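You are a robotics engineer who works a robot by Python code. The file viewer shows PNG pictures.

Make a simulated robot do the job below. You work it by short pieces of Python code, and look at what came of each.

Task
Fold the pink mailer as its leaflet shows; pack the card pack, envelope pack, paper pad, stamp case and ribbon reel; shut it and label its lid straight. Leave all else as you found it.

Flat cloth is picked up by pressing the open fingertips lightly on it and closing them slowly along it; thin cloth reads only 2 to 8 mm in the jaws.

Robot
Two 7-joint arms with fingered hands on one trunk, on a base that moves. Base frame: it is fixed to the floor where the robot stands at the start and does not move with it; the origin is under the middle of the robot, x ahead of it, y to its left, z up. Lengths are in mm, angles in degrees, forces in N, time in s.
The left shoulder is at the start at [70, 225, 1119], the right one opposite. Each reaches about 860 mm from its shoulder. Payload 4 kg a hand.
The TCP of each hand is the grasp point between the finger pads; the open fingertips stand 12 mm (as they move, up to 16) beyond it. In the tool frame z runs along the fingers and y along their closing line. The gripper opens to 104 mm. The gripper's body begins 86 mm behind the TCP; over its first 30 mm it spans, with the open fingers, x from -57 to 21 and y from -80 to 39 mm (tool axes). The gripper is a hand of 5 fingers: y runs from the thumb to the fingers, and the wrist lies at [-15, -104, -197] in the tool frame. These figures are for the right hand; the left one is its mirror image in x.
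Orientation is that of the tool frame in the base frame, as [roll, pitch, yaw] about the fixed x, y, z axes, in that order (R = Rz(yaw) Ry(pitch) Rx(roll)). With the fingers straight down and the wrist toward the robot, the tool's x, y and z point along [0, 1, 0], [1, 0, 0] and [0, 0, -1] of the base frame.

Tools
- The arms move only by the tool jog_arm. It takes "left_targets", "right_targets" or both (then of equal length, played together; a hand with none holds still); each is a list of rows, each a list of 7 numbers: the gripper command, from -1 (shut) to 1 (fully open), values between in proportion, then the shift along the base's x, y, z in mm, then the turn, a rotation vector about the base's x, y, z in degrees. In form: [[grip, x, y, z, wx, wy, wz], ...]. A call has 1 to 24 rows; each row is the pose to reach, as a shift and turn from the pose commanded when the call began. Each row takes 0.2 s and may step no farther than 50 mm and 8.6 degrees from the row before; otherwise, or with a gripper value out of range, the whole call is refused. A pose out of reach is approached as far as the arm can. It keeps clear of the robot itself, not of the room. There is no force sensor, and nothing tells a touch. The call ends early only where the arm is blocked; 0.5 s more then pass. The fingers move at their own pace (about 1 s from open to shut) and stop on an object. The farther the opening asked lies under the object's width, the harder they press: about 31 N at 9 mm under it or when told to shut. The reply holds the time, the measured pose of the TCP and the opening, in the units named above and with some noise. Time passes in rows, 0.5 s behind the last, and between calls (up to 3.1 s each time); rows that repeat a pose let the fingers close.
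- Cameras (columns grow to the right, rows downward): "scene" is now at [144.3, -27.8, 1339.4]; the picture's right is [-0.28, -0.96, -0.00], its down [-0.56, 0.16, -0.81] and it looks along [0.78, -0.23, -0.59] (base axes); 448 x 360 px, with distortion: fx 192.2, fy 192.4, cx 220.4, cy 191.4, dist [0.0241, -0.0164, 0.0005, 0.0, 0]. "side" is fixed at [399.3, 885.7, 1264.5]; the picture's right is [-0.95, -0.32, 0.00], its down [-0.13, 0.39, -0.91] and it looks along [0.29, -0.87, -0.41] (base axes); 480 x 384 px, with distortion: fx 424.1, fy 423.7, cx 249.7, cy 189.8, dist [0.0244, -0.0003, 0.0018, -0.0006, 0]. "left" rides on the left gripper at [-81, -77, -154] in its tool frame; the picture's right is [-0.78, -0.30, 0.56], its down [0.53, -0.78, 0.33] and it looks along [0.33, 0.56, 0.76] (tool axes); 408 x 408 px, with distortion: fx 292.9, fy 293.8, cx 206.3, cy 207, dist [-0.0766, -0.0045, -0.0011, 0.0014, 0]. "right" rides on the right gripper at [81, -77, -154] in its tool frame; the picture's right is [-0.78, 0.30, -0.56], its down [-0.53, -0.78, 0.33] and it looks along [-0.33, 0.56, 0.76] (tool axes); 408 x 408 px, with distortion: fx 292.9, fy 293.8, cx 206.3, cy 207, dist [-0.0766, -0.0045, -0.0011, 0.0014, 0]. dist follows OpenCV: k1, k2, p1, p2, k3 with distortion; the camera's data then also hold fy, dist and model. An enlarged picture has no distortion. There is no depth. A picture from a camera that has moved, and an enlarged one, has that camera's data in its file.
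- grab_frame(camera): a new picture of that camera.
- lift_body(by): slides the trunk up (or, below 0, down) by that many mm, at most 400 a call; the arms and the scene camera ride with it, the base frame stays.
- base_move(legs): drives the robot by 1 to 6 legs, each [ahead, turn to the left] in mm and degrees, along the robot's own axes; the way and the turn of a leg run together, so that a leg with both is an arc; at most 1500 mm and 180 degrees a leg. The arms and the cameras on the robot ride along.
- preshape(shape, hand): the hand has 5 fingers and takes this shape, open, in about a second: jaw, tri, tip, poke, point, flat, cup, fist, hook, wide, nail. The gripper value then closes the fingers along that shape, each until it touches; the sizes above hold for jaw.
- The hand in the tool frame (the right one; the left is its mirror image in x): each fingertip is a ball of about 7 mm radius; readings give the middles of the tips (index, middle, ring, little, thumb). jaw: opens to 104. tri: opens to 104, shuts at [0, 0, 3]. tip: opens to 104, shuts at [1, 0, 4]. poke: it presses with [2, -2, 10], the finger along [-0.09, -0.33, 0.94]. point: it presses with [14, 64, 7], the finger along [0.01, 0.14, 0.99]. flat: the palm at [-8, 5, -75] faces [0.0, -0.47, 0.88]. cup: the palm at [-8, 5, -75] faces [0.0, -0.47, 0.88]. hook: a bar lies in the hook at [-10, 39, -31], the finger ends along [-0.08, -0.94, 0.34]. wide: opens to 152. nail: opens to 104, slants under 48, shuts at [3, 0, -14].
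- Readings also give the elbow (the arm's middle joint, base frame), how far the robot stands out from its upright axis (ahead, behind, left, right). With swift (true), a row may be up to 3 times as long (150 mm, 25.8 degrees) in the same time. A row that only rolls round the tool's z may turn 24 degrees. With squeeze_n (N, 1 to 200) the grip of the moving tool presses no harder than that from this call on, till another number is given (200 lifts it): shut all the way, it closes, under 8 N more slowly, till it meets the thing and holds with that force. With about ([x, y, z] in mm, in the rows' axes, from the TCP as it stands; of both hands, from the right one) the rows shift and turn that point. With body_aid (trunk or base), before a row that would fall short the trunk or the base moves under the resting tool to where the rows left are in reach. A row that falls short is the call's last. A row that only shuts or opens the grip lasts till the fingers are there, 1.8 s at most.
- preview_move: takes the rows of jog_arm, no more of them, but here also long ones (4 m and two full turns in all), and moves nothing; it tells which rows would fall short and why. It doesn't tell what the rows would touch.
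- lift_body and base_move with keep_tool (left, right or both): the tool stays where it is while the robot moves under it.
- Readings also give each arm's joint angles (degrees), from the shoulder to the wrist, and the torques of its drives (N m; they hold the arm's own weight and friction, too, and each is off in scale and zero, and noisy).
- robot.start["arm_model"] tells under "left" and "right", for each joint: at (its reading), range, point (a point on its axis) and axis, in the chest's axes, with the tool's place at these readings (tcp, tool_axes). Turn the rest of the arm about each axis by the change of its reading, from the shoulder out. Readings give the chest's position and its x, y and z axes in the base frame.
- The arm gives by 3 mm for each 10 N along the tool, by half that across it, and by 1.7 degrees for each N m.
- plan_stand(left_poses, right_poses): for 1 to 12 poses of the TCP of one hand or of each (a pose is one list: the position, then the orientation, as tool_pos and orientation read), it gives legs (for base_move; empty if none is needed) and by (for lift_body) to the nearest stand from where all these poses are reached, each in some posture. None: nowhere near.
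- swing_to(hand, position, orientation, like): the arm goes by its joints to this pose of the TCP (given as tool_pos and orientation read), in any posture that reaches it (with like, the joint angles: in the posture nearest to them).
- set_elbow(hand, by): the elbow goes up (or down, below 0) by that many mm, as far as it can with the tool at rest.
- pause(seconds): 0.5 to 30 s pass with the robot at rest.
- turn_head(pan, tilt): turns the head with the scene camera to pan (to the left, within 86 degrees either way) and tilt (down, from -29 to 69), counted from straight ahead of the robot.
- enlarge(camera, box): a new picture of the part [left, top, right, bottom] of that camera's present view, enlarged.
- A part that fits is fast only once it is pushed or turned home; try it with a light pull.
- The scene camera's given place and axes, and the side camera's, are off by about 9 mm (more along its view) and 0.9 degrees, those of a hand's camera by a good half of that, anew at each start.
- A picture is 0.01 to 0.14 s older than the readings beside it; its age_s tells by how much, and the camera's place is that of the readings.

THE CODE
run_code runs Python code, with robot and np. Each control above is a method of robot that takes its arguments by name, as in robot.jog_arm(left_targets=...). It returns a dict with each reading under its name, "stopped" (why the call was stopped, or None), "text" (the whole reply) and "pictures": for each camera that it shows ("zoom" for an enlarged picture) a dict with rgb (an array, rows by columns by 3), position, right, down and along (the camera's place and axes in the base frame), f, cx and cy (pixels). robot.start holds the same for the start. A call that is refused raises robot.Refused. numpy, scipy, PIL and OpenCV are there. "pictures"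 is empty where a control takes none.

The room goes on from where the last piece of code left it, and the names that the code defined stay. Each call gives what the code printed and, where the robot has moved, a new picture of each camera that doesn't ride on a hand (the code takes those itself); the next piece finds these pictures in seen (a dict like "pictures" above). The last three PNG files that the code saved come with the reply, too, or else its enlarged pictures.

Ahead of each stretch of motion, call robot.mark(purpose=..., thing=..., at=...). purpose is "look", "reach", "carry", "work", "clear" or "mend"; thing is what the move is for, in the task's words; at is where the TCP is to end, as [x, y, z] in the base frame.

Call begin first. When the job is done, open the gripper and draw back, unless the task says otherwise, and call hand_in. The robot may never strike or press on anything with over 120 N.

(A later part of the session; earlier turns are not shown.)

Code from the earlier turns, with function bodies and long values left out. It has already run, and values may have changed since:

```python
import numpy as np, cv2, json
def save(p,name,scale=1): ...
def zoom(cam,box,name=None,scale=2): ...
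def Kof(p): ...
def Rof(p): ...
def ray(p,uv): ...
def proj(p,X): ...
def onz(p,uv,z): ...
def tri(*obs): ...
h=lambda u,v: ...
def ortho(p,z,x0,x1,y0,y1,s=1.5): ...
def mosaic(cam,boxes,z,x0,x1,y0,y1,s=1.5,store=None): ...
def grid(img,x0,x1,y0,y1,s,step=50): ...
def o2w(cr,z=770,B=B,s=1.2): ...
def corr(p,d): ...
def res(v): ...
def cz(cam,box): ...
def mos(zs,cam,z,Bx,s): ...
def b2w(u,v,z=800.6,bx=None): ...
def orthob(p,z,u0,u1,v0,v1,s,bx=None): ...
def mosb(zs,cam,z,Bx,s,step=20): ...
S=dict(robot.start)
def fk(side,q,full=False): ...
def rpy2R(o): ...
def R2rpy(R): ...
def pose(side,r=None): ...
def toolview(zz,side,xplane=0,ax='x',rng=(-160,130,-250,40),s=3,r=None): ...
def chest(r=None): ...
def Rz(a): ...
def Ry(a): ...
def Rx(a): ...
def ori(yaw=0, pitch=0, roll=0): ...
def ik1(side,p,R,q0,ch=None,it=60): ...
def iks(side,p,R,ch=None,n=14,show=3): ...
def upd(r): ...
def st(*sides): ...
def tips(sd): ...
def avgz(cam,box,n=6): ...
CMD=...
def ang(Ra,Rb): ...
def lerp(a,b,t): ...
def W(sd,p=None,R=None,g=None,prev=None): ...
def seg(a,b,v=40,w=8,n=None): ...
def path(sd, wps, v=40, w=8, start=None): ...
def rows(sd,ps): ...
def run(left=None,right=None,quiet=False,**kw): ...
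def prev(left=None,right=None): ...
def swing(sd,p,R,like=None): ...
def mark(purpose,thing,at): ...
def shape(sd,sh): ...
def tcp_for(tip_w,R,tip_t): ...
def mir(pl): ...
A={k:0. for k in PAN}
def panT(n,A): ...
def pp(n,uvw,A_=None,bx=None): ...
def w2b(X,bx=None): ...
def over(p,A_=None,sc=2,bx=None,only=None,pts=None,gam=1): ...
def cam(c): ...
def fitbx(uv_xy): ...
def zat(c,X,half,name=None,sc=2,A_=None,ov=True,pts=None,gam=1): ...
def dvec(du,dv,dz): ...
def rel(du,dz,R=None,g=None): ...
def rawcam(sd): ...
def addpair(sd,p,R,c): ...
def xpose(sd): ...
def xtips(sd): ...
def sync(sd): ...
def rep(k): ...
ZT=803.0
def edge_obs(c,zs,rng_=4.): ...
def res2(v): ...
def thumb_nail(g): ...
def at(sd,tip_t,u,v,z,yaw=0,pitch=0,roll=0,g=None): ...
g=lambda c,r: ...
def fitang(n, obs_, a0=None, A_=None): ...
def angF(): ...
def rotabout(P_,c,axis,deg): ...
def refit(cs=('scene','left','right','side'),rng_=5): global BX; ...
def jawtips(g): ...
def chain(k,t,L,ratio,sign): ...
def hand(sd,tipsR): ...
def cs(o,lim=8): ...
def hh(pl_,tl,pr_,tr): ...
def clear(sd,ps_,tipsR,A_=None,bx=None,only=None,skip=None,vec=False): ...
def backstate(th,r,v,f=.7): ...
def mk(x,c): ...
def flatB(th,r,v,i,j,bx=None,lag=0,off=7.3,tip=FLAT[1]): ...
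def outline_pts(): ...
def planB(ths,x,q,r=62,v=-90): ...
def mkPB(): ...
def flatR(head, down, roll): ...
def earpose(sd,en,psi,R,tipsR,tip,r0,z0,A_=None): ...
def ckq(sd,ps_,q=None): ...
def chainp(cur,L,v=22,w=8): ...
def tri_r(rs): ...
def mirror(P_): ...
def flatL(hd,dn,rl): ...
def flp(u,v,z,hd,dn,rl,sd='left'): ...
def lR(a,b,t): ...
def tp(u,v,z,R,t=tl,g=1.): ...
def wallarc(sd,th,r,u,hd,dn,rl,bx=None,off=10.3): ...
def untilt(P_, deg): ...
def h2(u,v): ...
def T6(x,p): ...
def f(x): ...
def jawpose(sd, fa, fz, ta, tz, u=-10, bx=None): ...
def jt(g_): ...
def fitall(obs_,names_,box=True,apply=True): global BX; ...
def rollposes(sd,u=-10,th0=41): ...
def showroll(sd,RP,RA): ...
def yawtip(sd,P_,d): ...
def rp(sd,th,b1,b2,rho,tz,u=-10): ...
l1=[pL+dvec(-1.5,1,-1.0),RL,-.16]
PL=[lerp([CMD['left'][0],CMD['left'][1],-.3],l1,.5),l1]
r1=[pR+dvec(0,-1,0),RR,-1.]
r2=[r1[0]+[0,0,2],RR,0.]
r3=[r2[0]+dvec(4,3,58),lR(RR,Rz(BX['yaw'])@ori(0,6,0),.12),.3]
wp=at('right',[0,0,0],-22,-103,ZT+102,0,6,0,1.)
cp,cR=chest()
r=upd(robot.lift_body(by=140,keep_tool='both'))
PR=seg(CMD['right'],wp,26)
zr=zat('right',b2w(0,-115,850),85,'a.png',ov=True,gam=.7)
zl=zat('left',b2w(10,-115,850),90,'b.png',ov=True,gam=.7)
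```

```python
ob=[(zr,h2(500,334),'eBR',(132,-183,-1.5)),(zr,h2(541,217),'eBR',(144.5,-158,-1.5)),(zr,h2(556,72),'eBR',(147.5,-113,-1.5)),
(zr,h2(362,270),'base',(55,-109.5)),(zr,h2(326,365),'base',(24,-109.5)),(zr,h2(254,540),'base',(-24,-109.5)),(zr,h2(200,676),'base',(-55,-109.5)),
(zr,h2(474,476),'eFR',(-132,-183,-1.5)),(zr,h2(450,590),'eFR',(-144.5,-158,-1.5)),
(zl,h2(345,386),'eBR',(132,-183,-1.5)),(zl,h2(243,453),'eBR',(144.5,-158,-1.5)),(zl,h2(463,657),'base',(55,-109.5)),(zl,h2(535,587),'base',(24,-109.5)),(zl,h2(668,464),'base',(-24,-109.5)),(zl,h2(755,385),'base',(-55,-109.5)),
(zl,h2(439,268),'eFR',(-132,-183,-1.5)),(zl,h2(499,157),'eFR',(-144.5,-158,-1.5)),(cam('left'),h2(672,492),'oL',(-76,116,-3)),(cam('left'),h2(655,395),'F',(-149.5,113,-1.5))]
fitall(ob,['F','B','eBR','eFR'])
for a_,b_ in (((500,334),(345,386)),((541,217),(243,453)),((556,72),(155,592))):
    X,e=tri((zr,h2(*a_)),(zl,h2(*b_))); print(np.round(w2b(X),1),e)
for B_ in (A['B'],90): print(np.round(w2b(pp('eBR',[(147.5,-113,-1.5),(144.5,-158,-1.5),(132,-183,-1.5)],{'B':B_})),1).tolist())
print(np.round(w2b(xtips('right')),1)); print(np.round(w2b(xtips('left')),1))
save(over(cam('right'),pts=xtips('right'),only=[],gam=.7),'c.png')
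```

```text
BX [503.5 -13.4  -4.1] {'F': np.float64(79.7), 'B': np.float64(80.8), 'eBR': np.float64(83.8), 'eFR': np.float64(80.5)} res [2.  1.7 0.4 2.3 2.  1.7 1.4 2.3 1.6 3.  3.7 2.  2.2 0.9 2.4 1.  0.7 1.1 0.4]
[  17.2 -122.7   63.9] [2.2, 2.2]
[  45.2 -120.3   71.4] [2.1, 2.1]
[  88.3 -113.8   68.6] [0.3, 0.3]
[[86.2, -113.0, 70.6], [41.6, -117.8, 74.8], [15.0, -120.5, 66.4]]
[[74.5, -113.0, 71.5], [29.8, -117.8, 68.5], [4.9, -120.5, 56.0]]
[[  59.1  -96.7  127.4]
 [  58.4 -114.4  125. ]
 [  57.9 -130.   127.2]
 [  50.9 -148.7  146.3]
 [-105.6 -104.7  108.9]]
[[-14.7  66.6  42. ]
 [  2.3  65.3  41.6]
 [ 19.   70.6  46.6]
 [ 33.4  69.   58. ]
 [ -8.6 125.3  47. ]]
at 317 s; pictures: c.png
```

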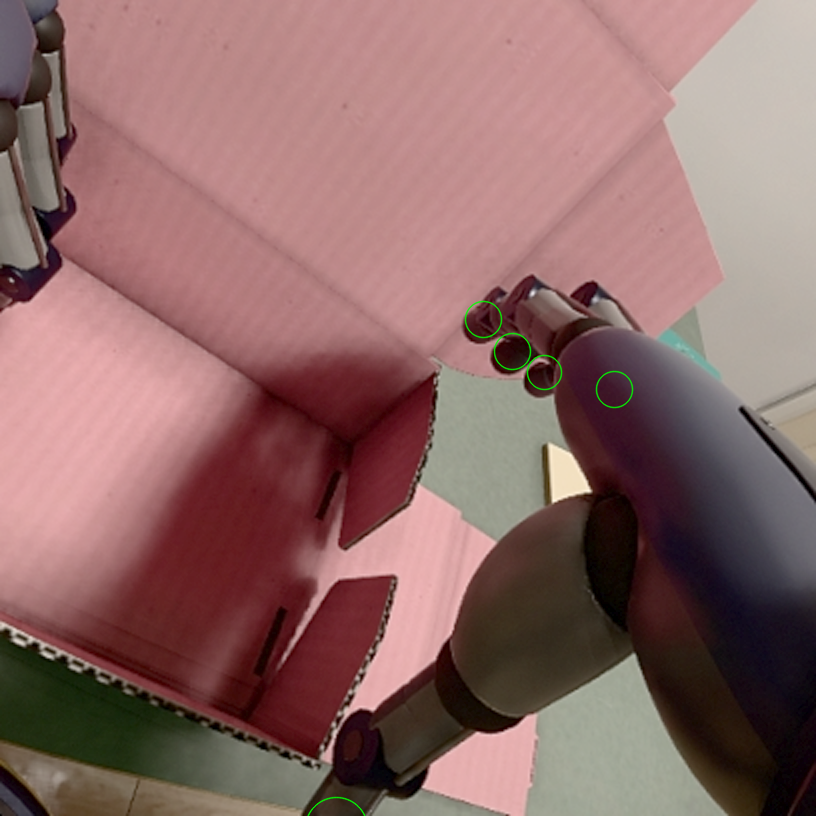

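```python
print([np.round(w2b(onz(zr,h2(*px),ZT+z_)),1) for px,z_ in (((541,217),74.8),((548,150),72.8))])
def widepose(fu,fz,tu,tz,v_):
    d=np.hypot(fu-tu,fz-tz); g_=np.clip((d-15)/76-1,-1,1); yf=(d-2.5)/2; zf=np.interp(yf,[40,59,70,81],[8,4,-2.5,-11.7])
    ph=np.degrees(np.arctan2(fz-tz,fu-tu))+.6
    return at('right',[-11.2,yf,zf],fu,v_,ZT+fz,0,ph,0,g_)
ve=-117.3
w0=widepose(52,96,-104,76,ve); w1=widepose(52,81,-103,62,ve); w2=widepose(50,77,-99,58,ve); w3=widepose(45,74,-93,55,ve); w4=widepose(39.5,70.5,-87,52,ve)
for P_ in (w0,w1,w2,w3,w4): print(np.round(w2b(P_[0]),1),round(P_[2],2))
PR=chainp(CMD['right'],[w0,w1],12)+[w2,w3,w4,w4]
mark('work','pink mailer: hold both walls upright',w4[0])
if prev(right=PR): run(right=PR)
print(np.round(w2b(xtips('right')),1)); print(S['right_fingertips'])
AA={'F':90,'B':90}
zr=zat('right',b2w(0,-115,850),95,'a.png',A_=AA,ov=True,gam=.7); save(over(cam('left'),AA,gam=.7),'b.png'); save(over(cam('side'),AA),'c.png')
```

```text
[array([  39.4, -118. ,   74.8]), array([  59.6, -115.8,   72.8])]
[ -23.5 -106.1   76.8] 0.87
[ -23.1 -106.1   62.7] 0.86
[ -22.4 -106.1   61.2] 0.78
[ -22.4 -106.1   62.4] 0.64
[ -22.7 -106.1   62.6] 0.48
every row is in reach
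right t 319.3 pos [ 473.69 -115.88  867.53] err(box) [0.34 1.73 1.94] rot err [-0.09  0.29  0.39] gap 141.5 q [ 20.  39. -82. 117. -21. -79.  90.]
[[  50.5  -98.5   83.4]
 [  52.6 -115.4   83.4]
 [  49.3 -131.2   82.8]
 [  41.9 -147.6  102.8]
 [ -97.3 -105.9   59.3]]
[[5.9, 75.1, -8.3], [-11.0, 77.1, -8.0], [-26.8, 73.6, -7.9], [-43.2, 69.2, -28.8], [-0.3, -74.7, -7.3]]
at 320 s; pictures: scene, side, a.png, b.png, c.png
```

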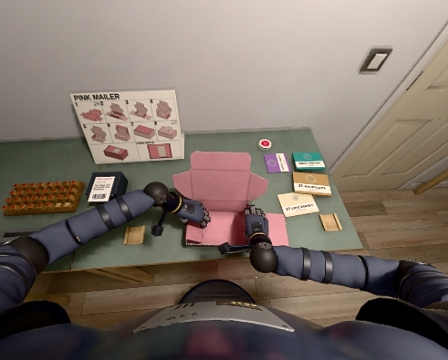

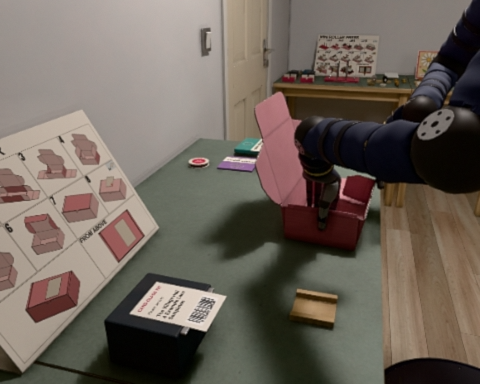

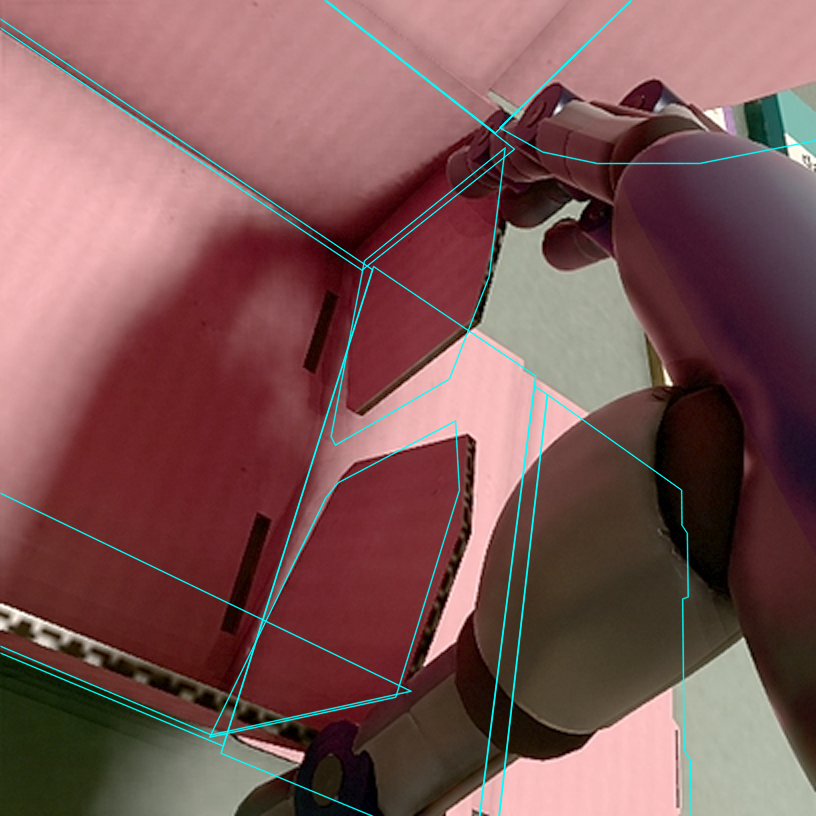

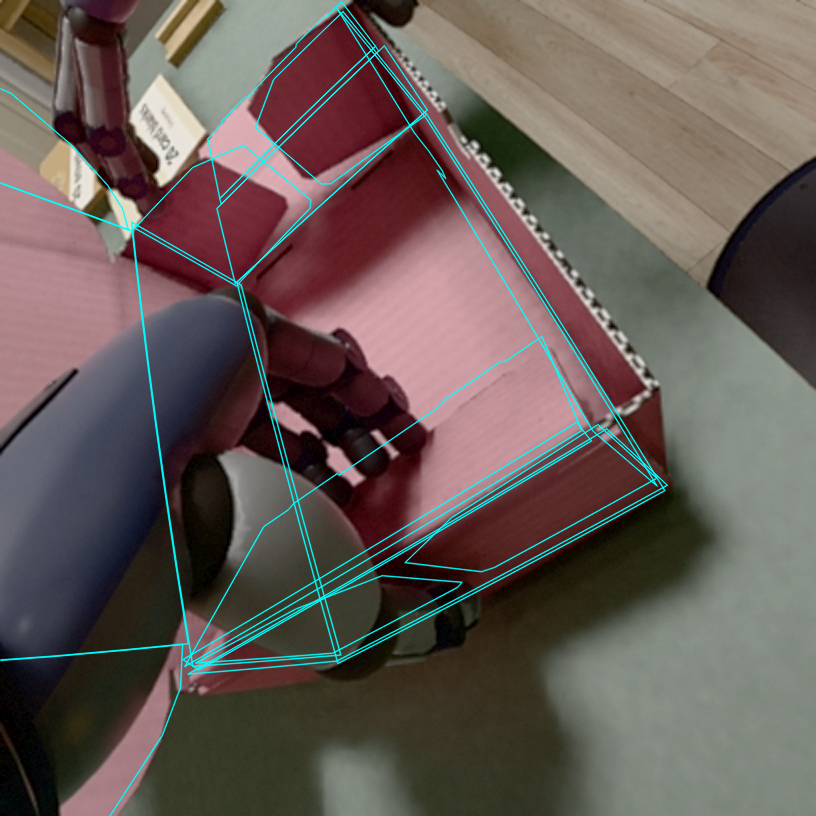

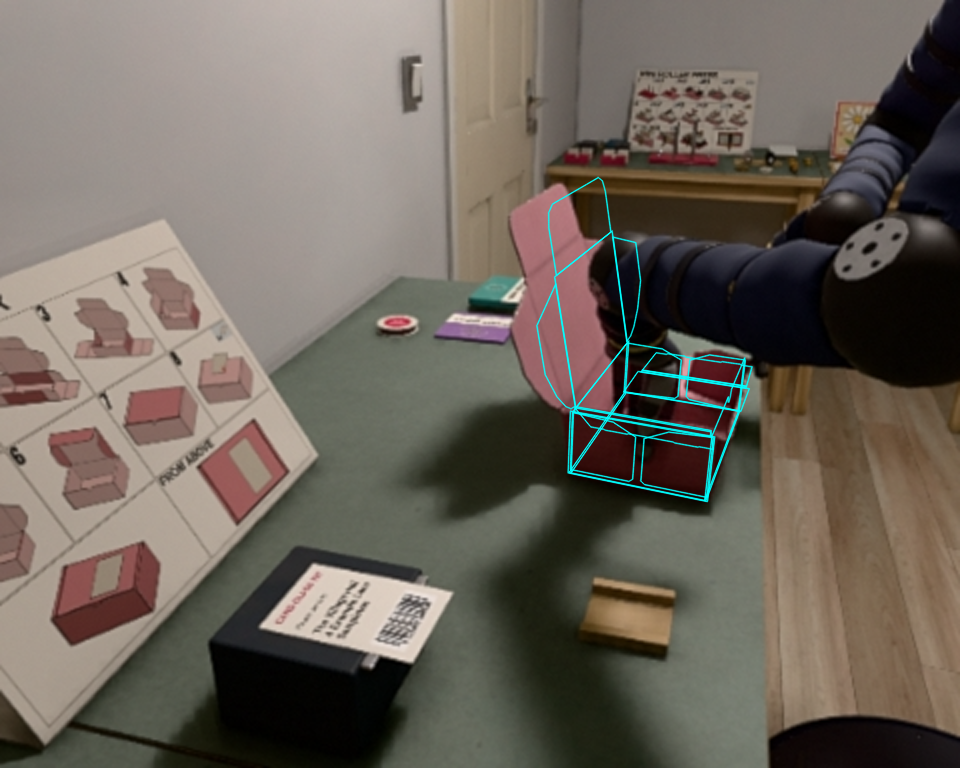

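```python
r=robot.grab_frame(camera='right'); print(r['text'][:1500])
zr=zat('right',xtips('right')[1],32,'a.png',ov=False,gam=.6); zl=zat('left',xtips('right')[1],32,'b.png',ov=False,gam=.6); zt=zat('left',xtips('right')[4],45,'c.png',ov=False,gam=.6)
```

```text
taken
at 320 s; pictures: a.png, b.png, c.png
```

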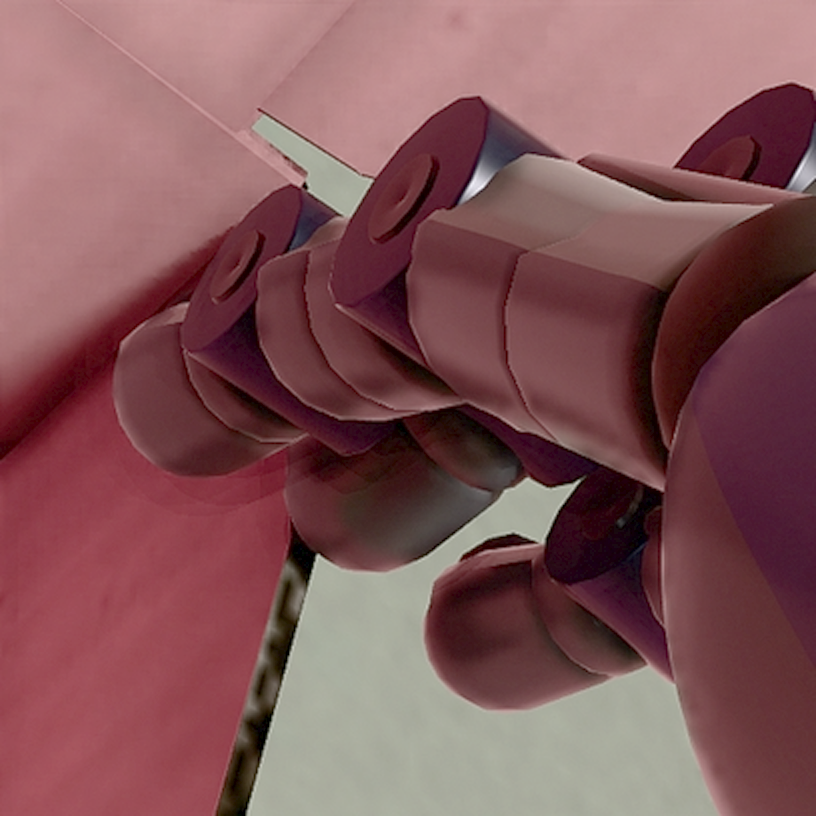

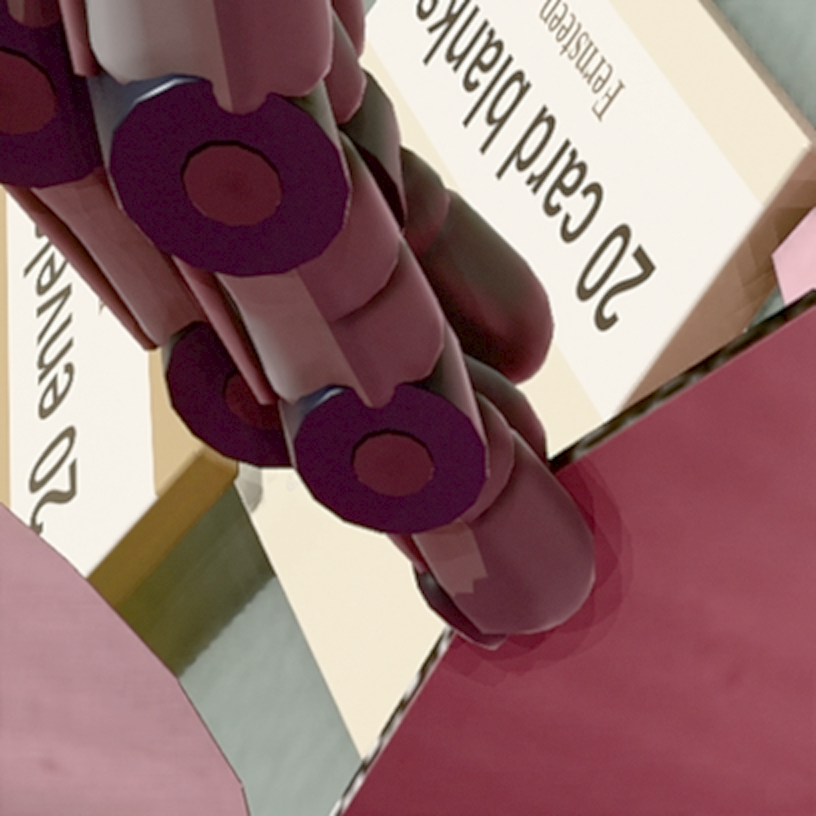

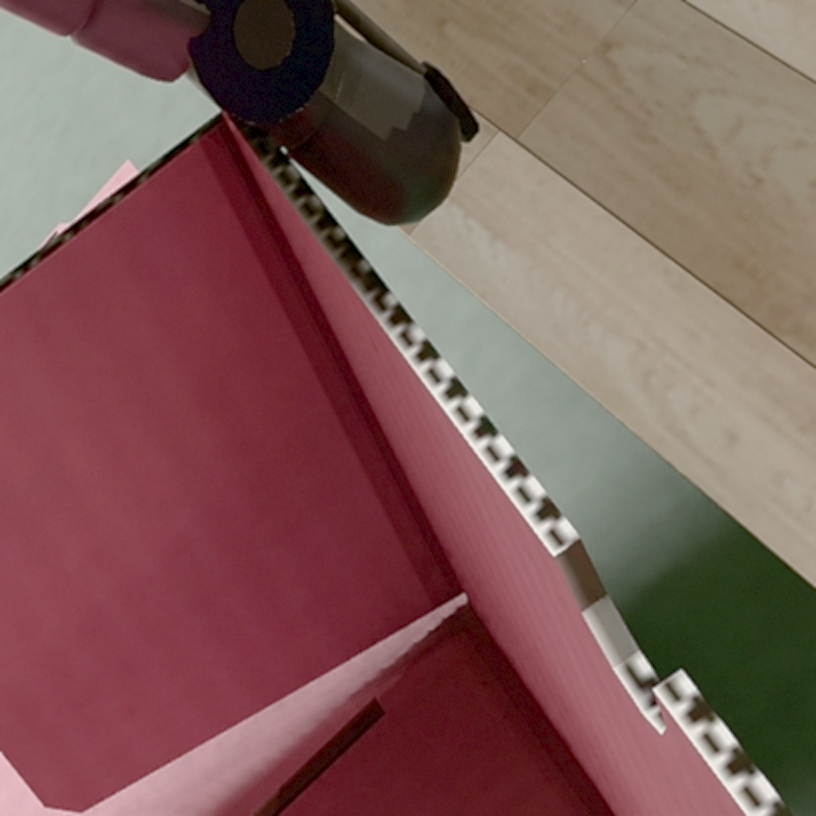

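```python
l0=W('left'); l1=W('left',l0[0]+dvec(0,-2.5,1.5),None,l0[2]+.10)
r0=W('right',None,None,.85)
ft=xtips('right')[1]
def rmove(du,dz,dp,base=r0): 
    P_=rotabout(base,ft,dvec(0,1,0),-dp); return [P_[0]+dvec(du,-1,dz),P_[1],base[2]]
PR=[rmove(0,-2,0),rmove(-1,-5,0),rmove(-5,-8,0),rmove(-10,-10.5,0),rmove(-15,-13,1),rmove(-17,-14,3)]
PL=[l1]
for P_ in PR: print(np.round(w2b(P_[0]+P_[1]@np.array(S['right_fingertips'][4]))))
if prev(left=PL,right=PR): run(left=PL,right=PR)
print(np.round(w2b(xtips('right')),1)); print(S['right_fingertips'])
zr=zat('right',b2w(0,-115,850),95,'a.png',A_=AA,ov=True,gam=.7); save(over(cam('left'),AA,gam=.7),'b.png'); save(over(cam('side'),AA),'c.png')
```

```text
[ -98. -107.   56.]
[ -99. -107.   53.]
[-103. -107.   50.]
[-108. -107.   48.]
[-112. -107.   43.]
[-113. -107.   36.]
every row is in reach
left t 321.6 pos [500.71  79.73 851.32] err(box) [ 2.13 -1.13 -0.46] rot err [-0.03  0.   -0.13] gap 50.1 q [ 30.  36. -64.  96.  68. -56. -51.]
right t 321.6 pos [ 459.02 -114.84  851.34] err(box) [1.44 2.71 3.65] rot err [-0.04 -0.89  0.22] gap 140.4 q [ 16.  38. -84. 114. -30. -78.  95.]
[[  35.7  -98.3   74. ]
 [  37.9 -115.5   74. ]
 [  36.4 -131.    77. ]
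 [  26.5 -147.9   94.5]
 [-115.8 -105.    40.6]]
[[5.8, 76.7, -8.9], [-11.4, 78.7, -8.4], [-26.9, 77.9, -11.7], [-43.7, 72.1, -31.0], [-0.3, -78.5, -9.9]]
at 322 s; pictures: scene, side, a.png, b.png, c.png
```

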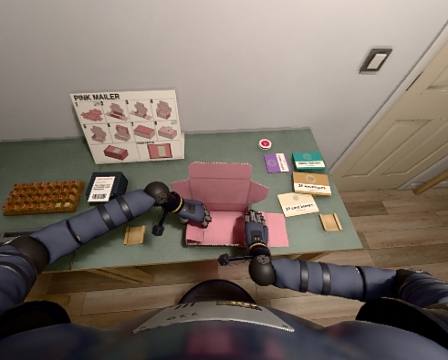

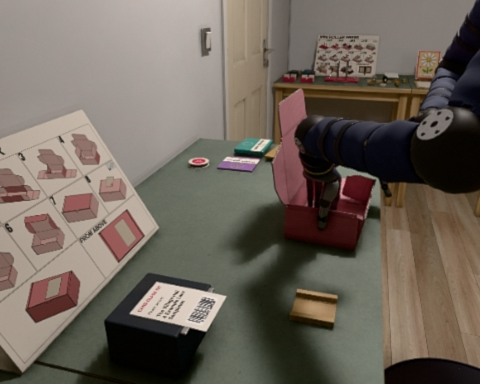

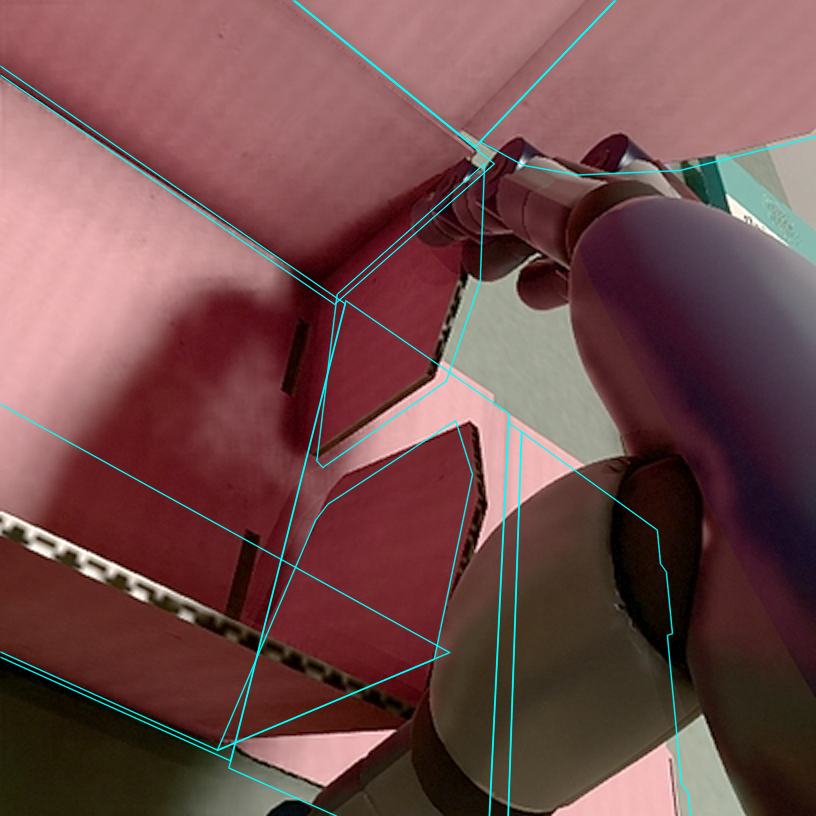

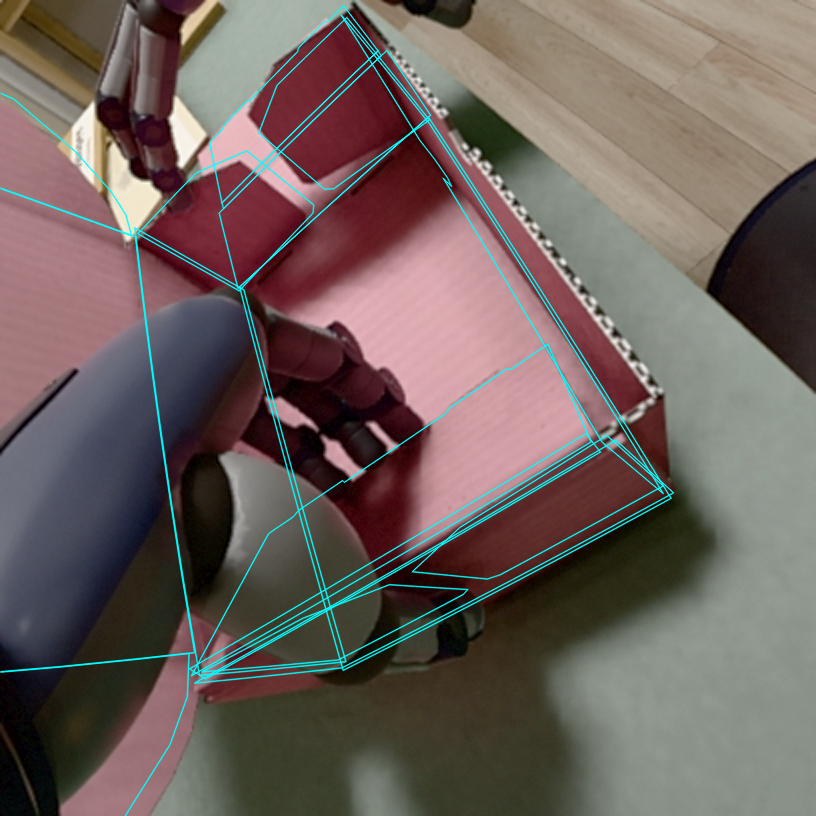

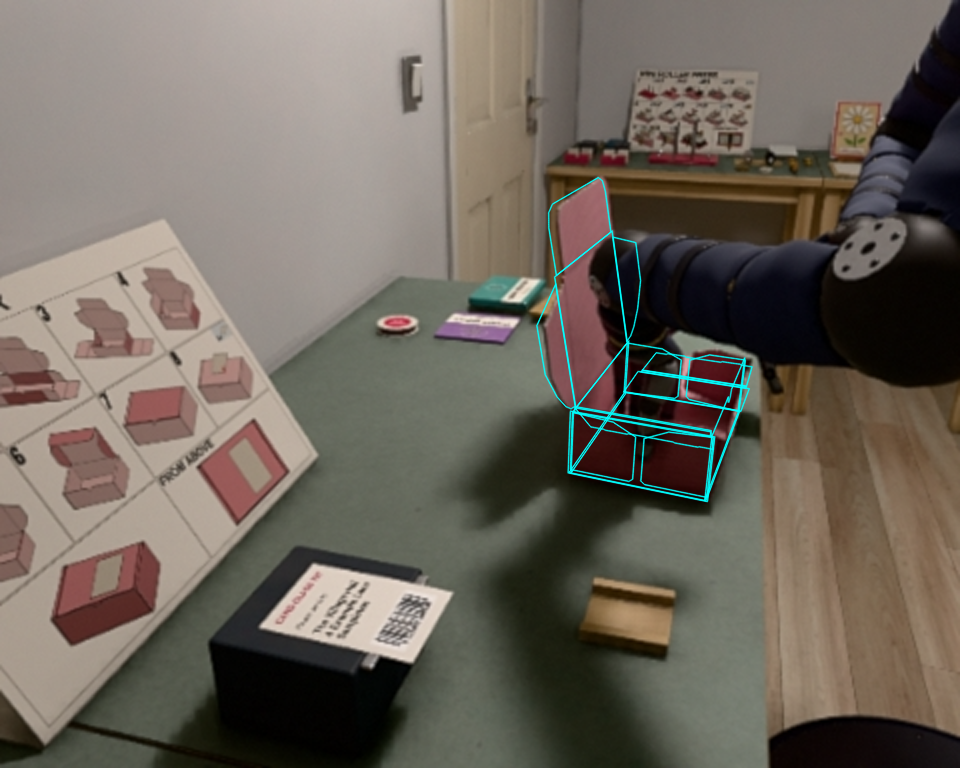

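```python
r0=W('right'); ft=xtips('right')[1]+[0,0,-4]
PR=[rotabout(r0,ft,dvec(0,1,0),-d) for d in (2.5,5,7.5)]
if prev(right=PR): run(right=PR)
print(np.round(w2b(xtips('right')),1)); print(S['right_fingertips'])
zr=zat('right',b2w(-20,-115,850),110,'a.png',A_=AA,ov=True,gam=.7); save(over(cam('left'),AA,gam=.7),'b.png'); zt=zat('scene',b2w(-80,-105,860),45,'c.png',ov=False,gam=.6)
```

```text
every row is in reach
right t 322.8 pos [ 461.49 -116.21  841.65] err(box) [0.04 1.52 3.71] rot err [-0.12 -0.64 -0.01] gap 139.9 q [ 14.  37. -86. 110. -42. -78. 100.]
[[  34.5  -99.7   73.3]
 [  35.5 -117.2   73. ]
 [  34.6 -132.4   76.4]
 [  22.6 -149.2   92.6]
 [-111.6 -105.9   21. ]]
[[5.8, 76.7, -8.9], [-11.7, 77.5, -8.2], [-26.9, 77.9, -11.7], [-43.7, 72.1, -31.0], [-0.3, -78.5, -9.9]]
at 323 s; pictures: scene, side, a.png, b.png, c.png
```

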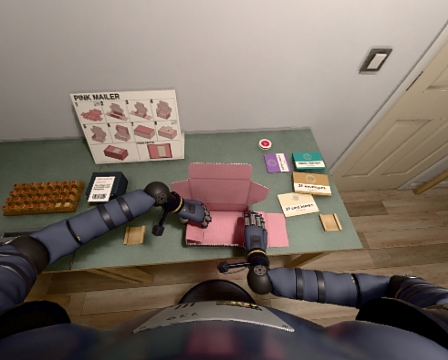

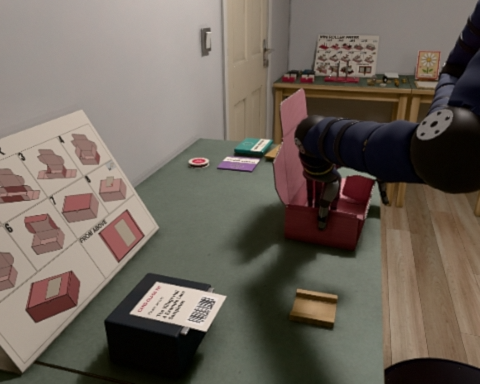

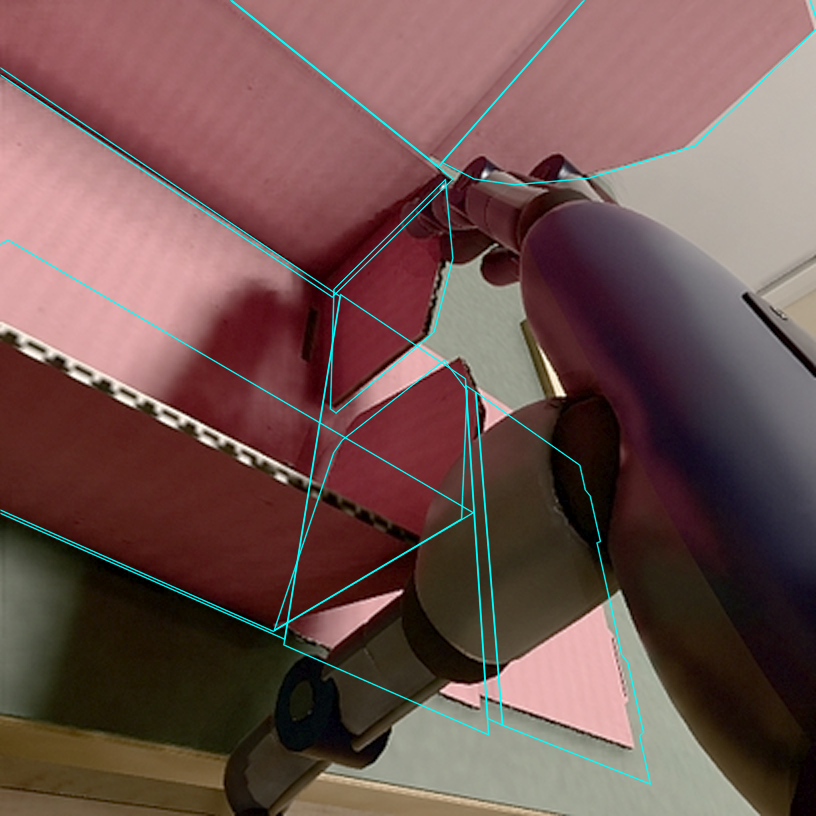

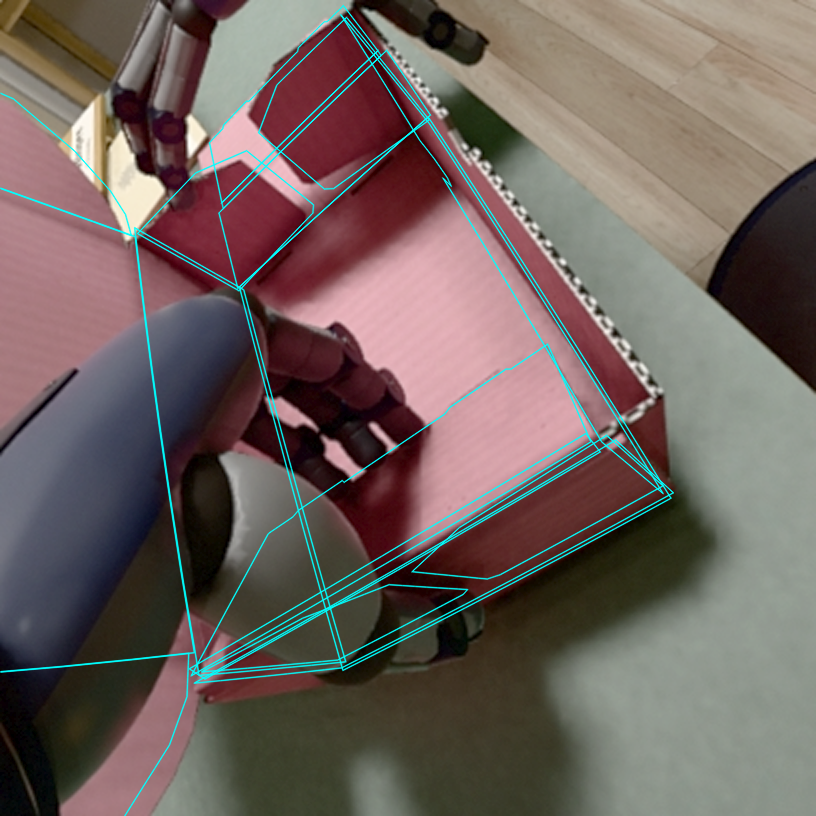

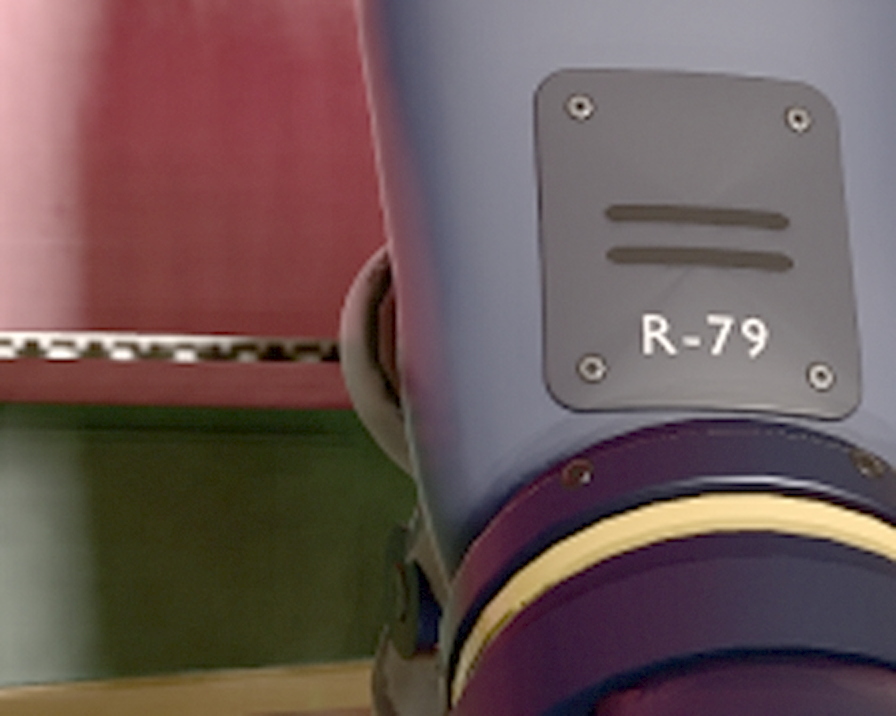

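```python
X=b2w(-86,-105,876)
zt=zat('left',X,40,'a.png',ov=False,gam=.6); zs=zat('side',X,45,'b.png',ov=False,gam=.6); zr=zat('right',X,30,'c.png',ov=False,gam=.6)
p_,R_=xpose('right'); print((pp('F',(-149.5,-105,-3),{'F':80})-p_)@R_)
```

```text
[  0.54 -39.7  -50.13]
at 323 s; pictures: a.png, b.png, c.png
```

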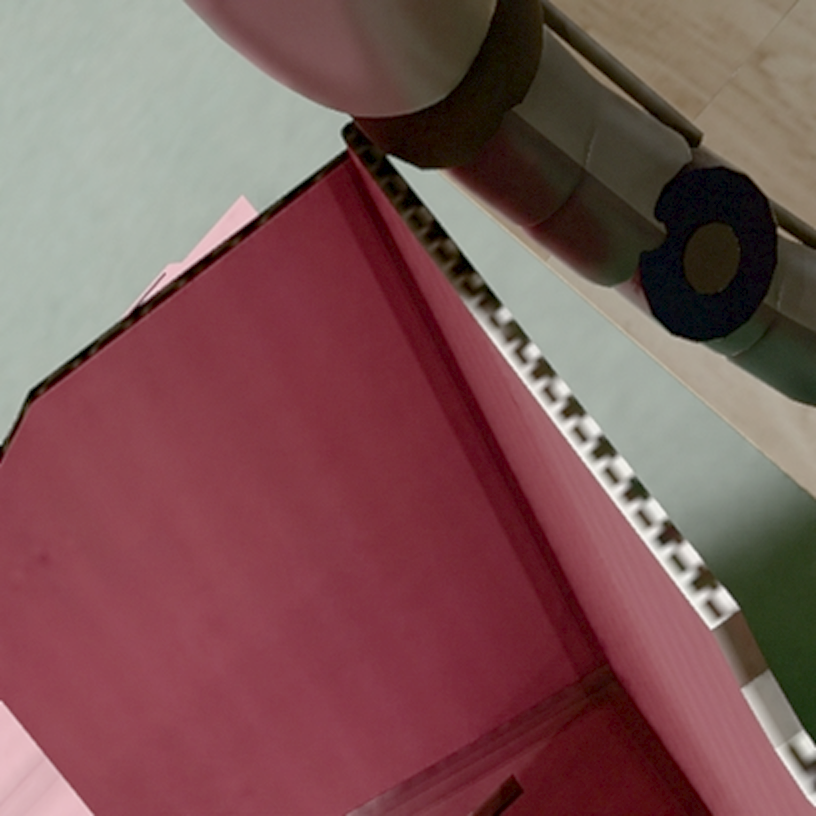

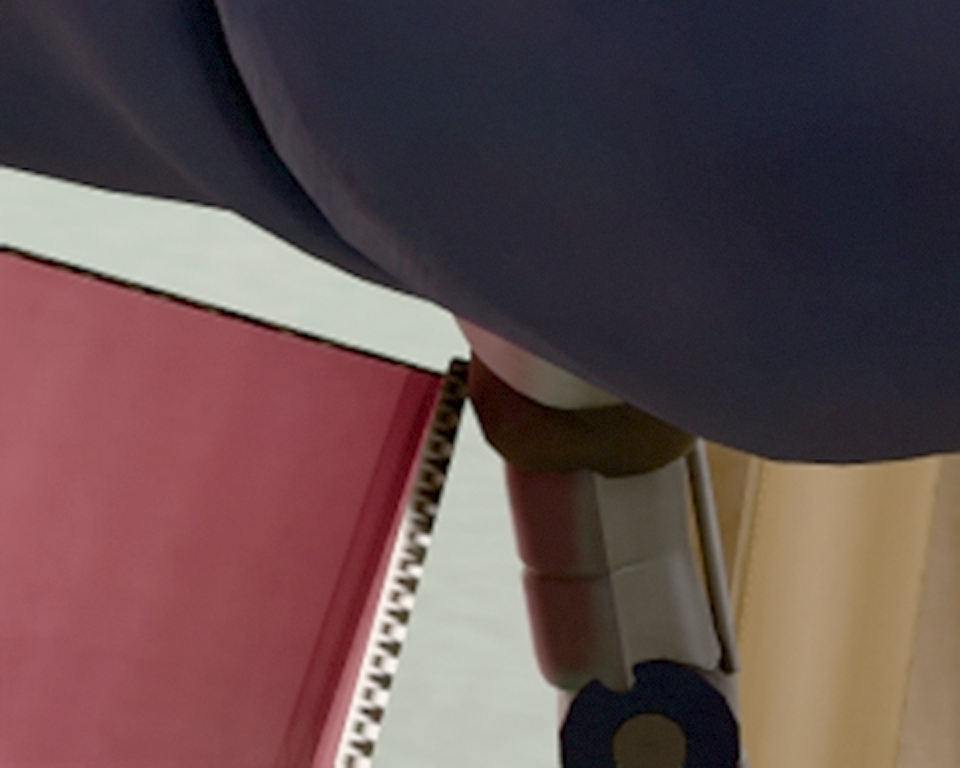

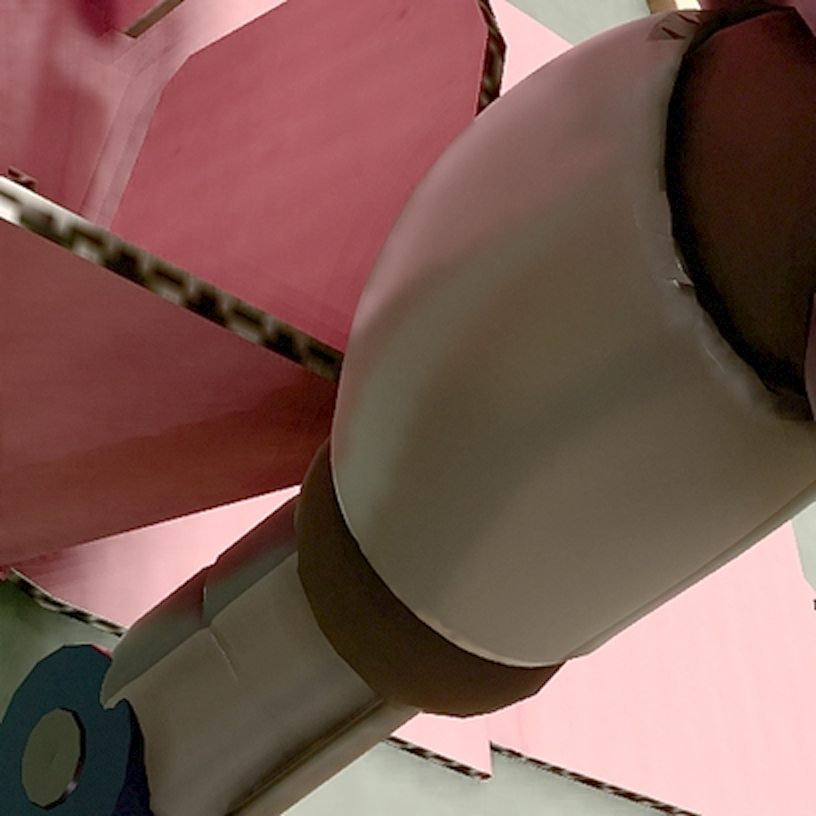

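```python
r0=W('right'); ft=xtips('right')[1]+[0,0,-4]
PR=[]
for d,du,g_ in ((1.5,1.5,.78),(3.2,3.5,.70),(3.2,3.5,.70)):
    P_=rotabout(r0,ft,dvec(0,1,0),-d); PR.append([P_[0]+dvec(du,0,0),P_[1],g_])
if prev(right=PR): run(right=PR)
print(np.round(w2b(xtips('right')),1)); print(S['right_fingertips'])
zr=zat('right',b2w(-20,-115,850),110,'a.png',A_=AA,ov=True,gam=.7); save(over(cam('left'),AA,gam=.7),'b.png'); zt=zat('side',b2w(-60,-105,860),70,'c.png',A_=AA,ov=True,gam=.6)
```

```text
every row is in reach
right t 323.9 pos [ 467.09 -116.4   838.99] err(box) [0.13 1.73 4.91] rot err [-0.27 -1.13 -0.1 ] gap 129.9 q [ 14.  36. -87. 107. -46. -78. 104.]
[[  29.2  -99.5   64.6]
 [  38.1 -117.7   73.2]
 [  33.5 -132.5   70.7]
 [  21.6 -147.8   88.8]
 [ -87.4 -104.9   13. ]]
[[5.9, 64.7, -2.8], [-12.3, 76.3, -7.0], [-27.1, 71.1, -6.5], [-42.5, 67.5, -27.8], [0.4, -62.8, -2.5]]
at 324 s; pictures: scene, side, a.png, b.png, c.png
```

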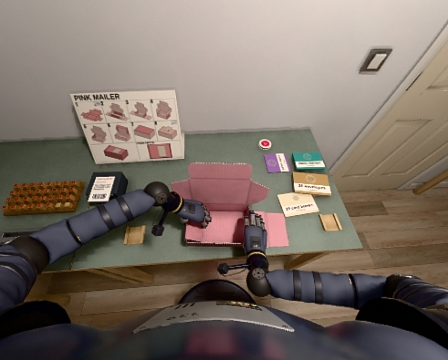

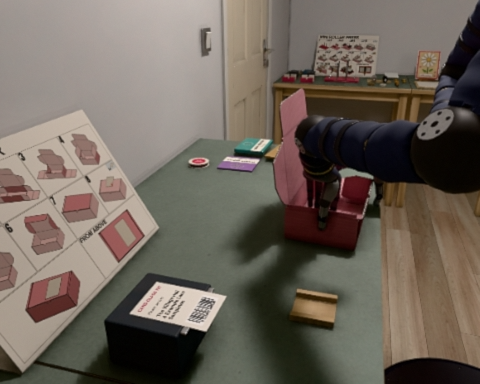

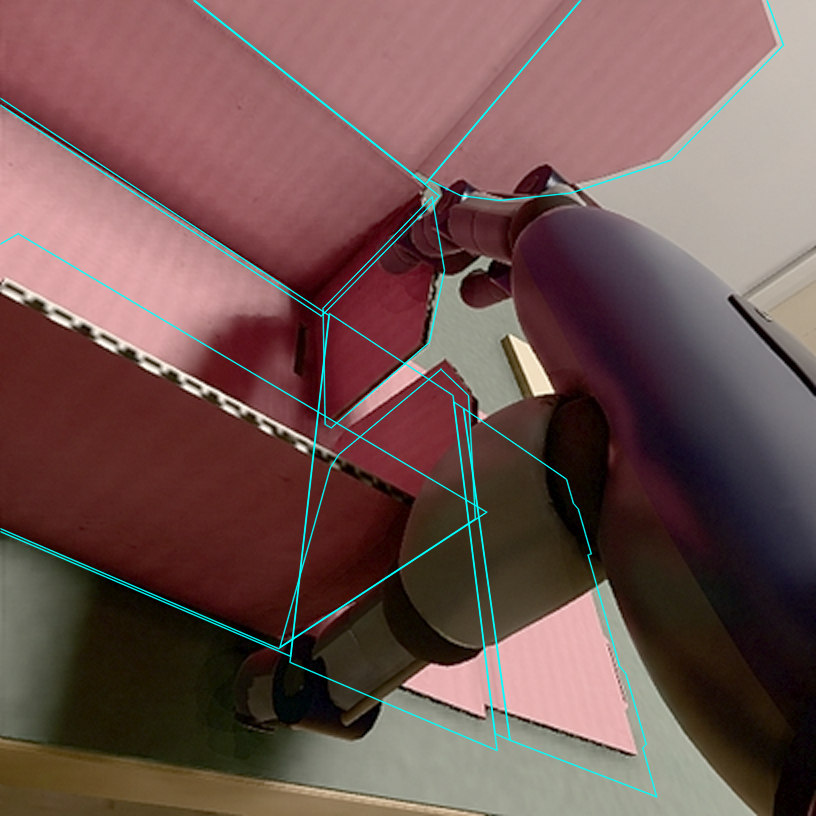

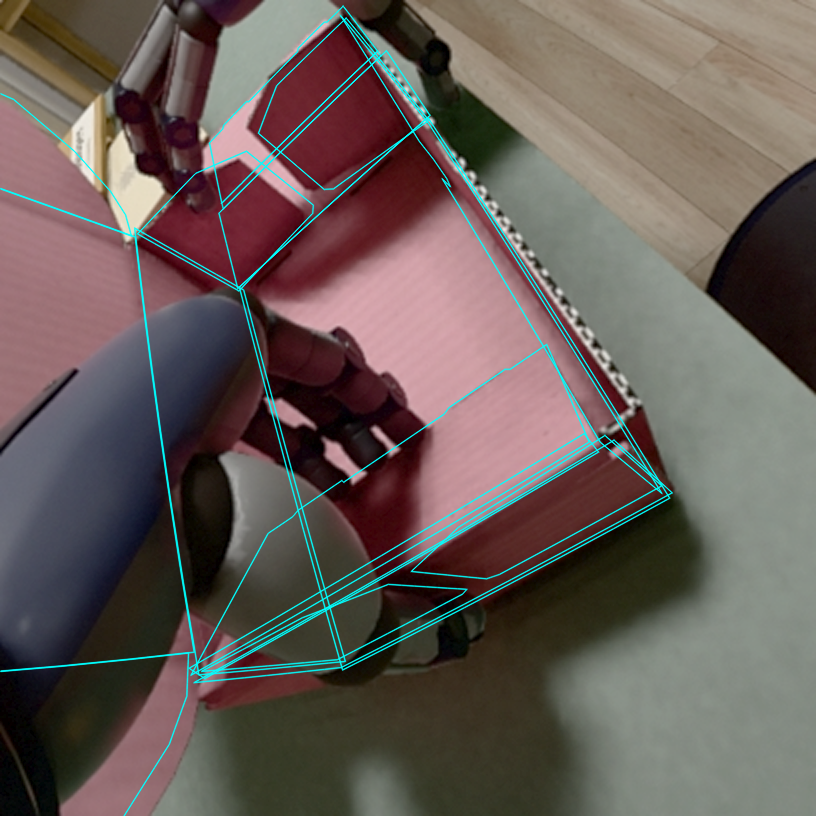

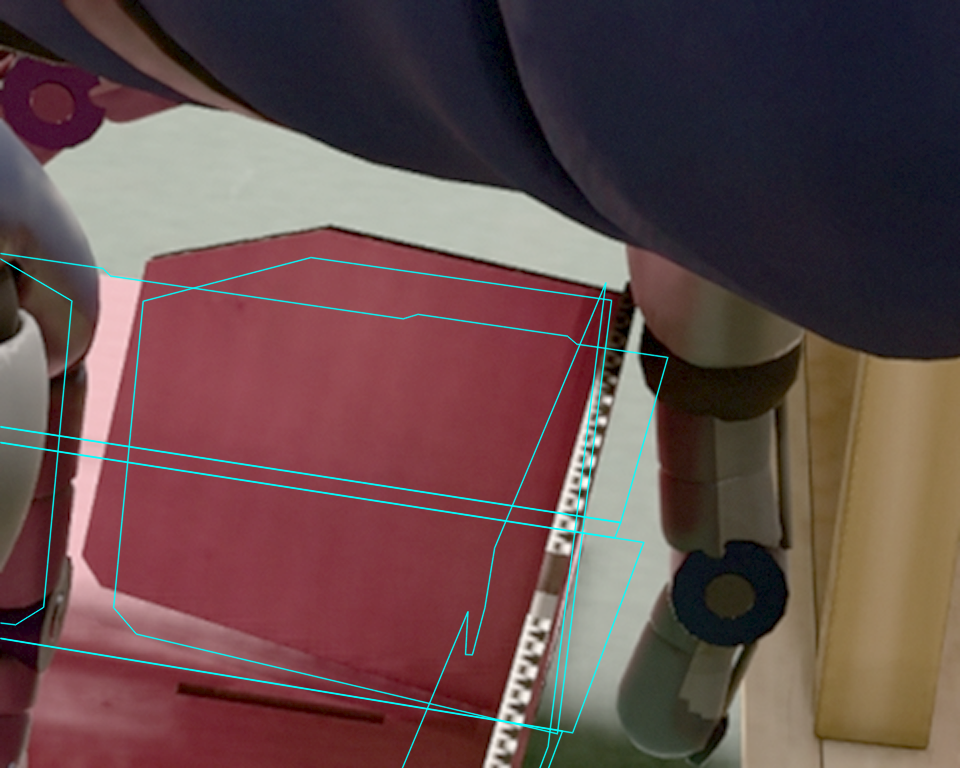

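```python
r0=W('right')
run(right=[W('right',r0[0]+dvec(2.5,0,0)),W('right',r0[0]+dvec(5,0,0))])
print(np.round(w2b(xtips('right')),1)); print(S['right_fingertips'])
z3=zat('left',b2w(-70,110,850),75,'a.png',A_=AA,ov=True,gam=.7); save(over(cam('right'),AA,gam=.7),'b.png'); z4=zat('side',b2w(0,116,840),100,'c.png',A_=AA,ov=True,gam=.6)
```

```text
right t 324.8 pos [ 470.83 -117.61  841.06] err(box) [-1.05  0.79  6.98] rot err [-0.23 -1.82 -0.24] gap 129.7 q [ 14.  36. -87. 107. -46. -78. 104.]
[[  37.1 -100.    71.6]
 [  40.9 -117.9   73.9]
 [  37.6 -133.3   75. ]
 [  26.  -150.    92. ]
 [ -92.9 -106.3   13.5]]
[[6.5, 70.5, -4.8], [-11.4, 75.0, -5.3], [-26.8, 72.4, -7.6], [-43.6, 69.0, -27.8], [-0.2, -71.9, -5.7]]
at 325 s; pictures: scene, side, a.png, b.png, c.png
```

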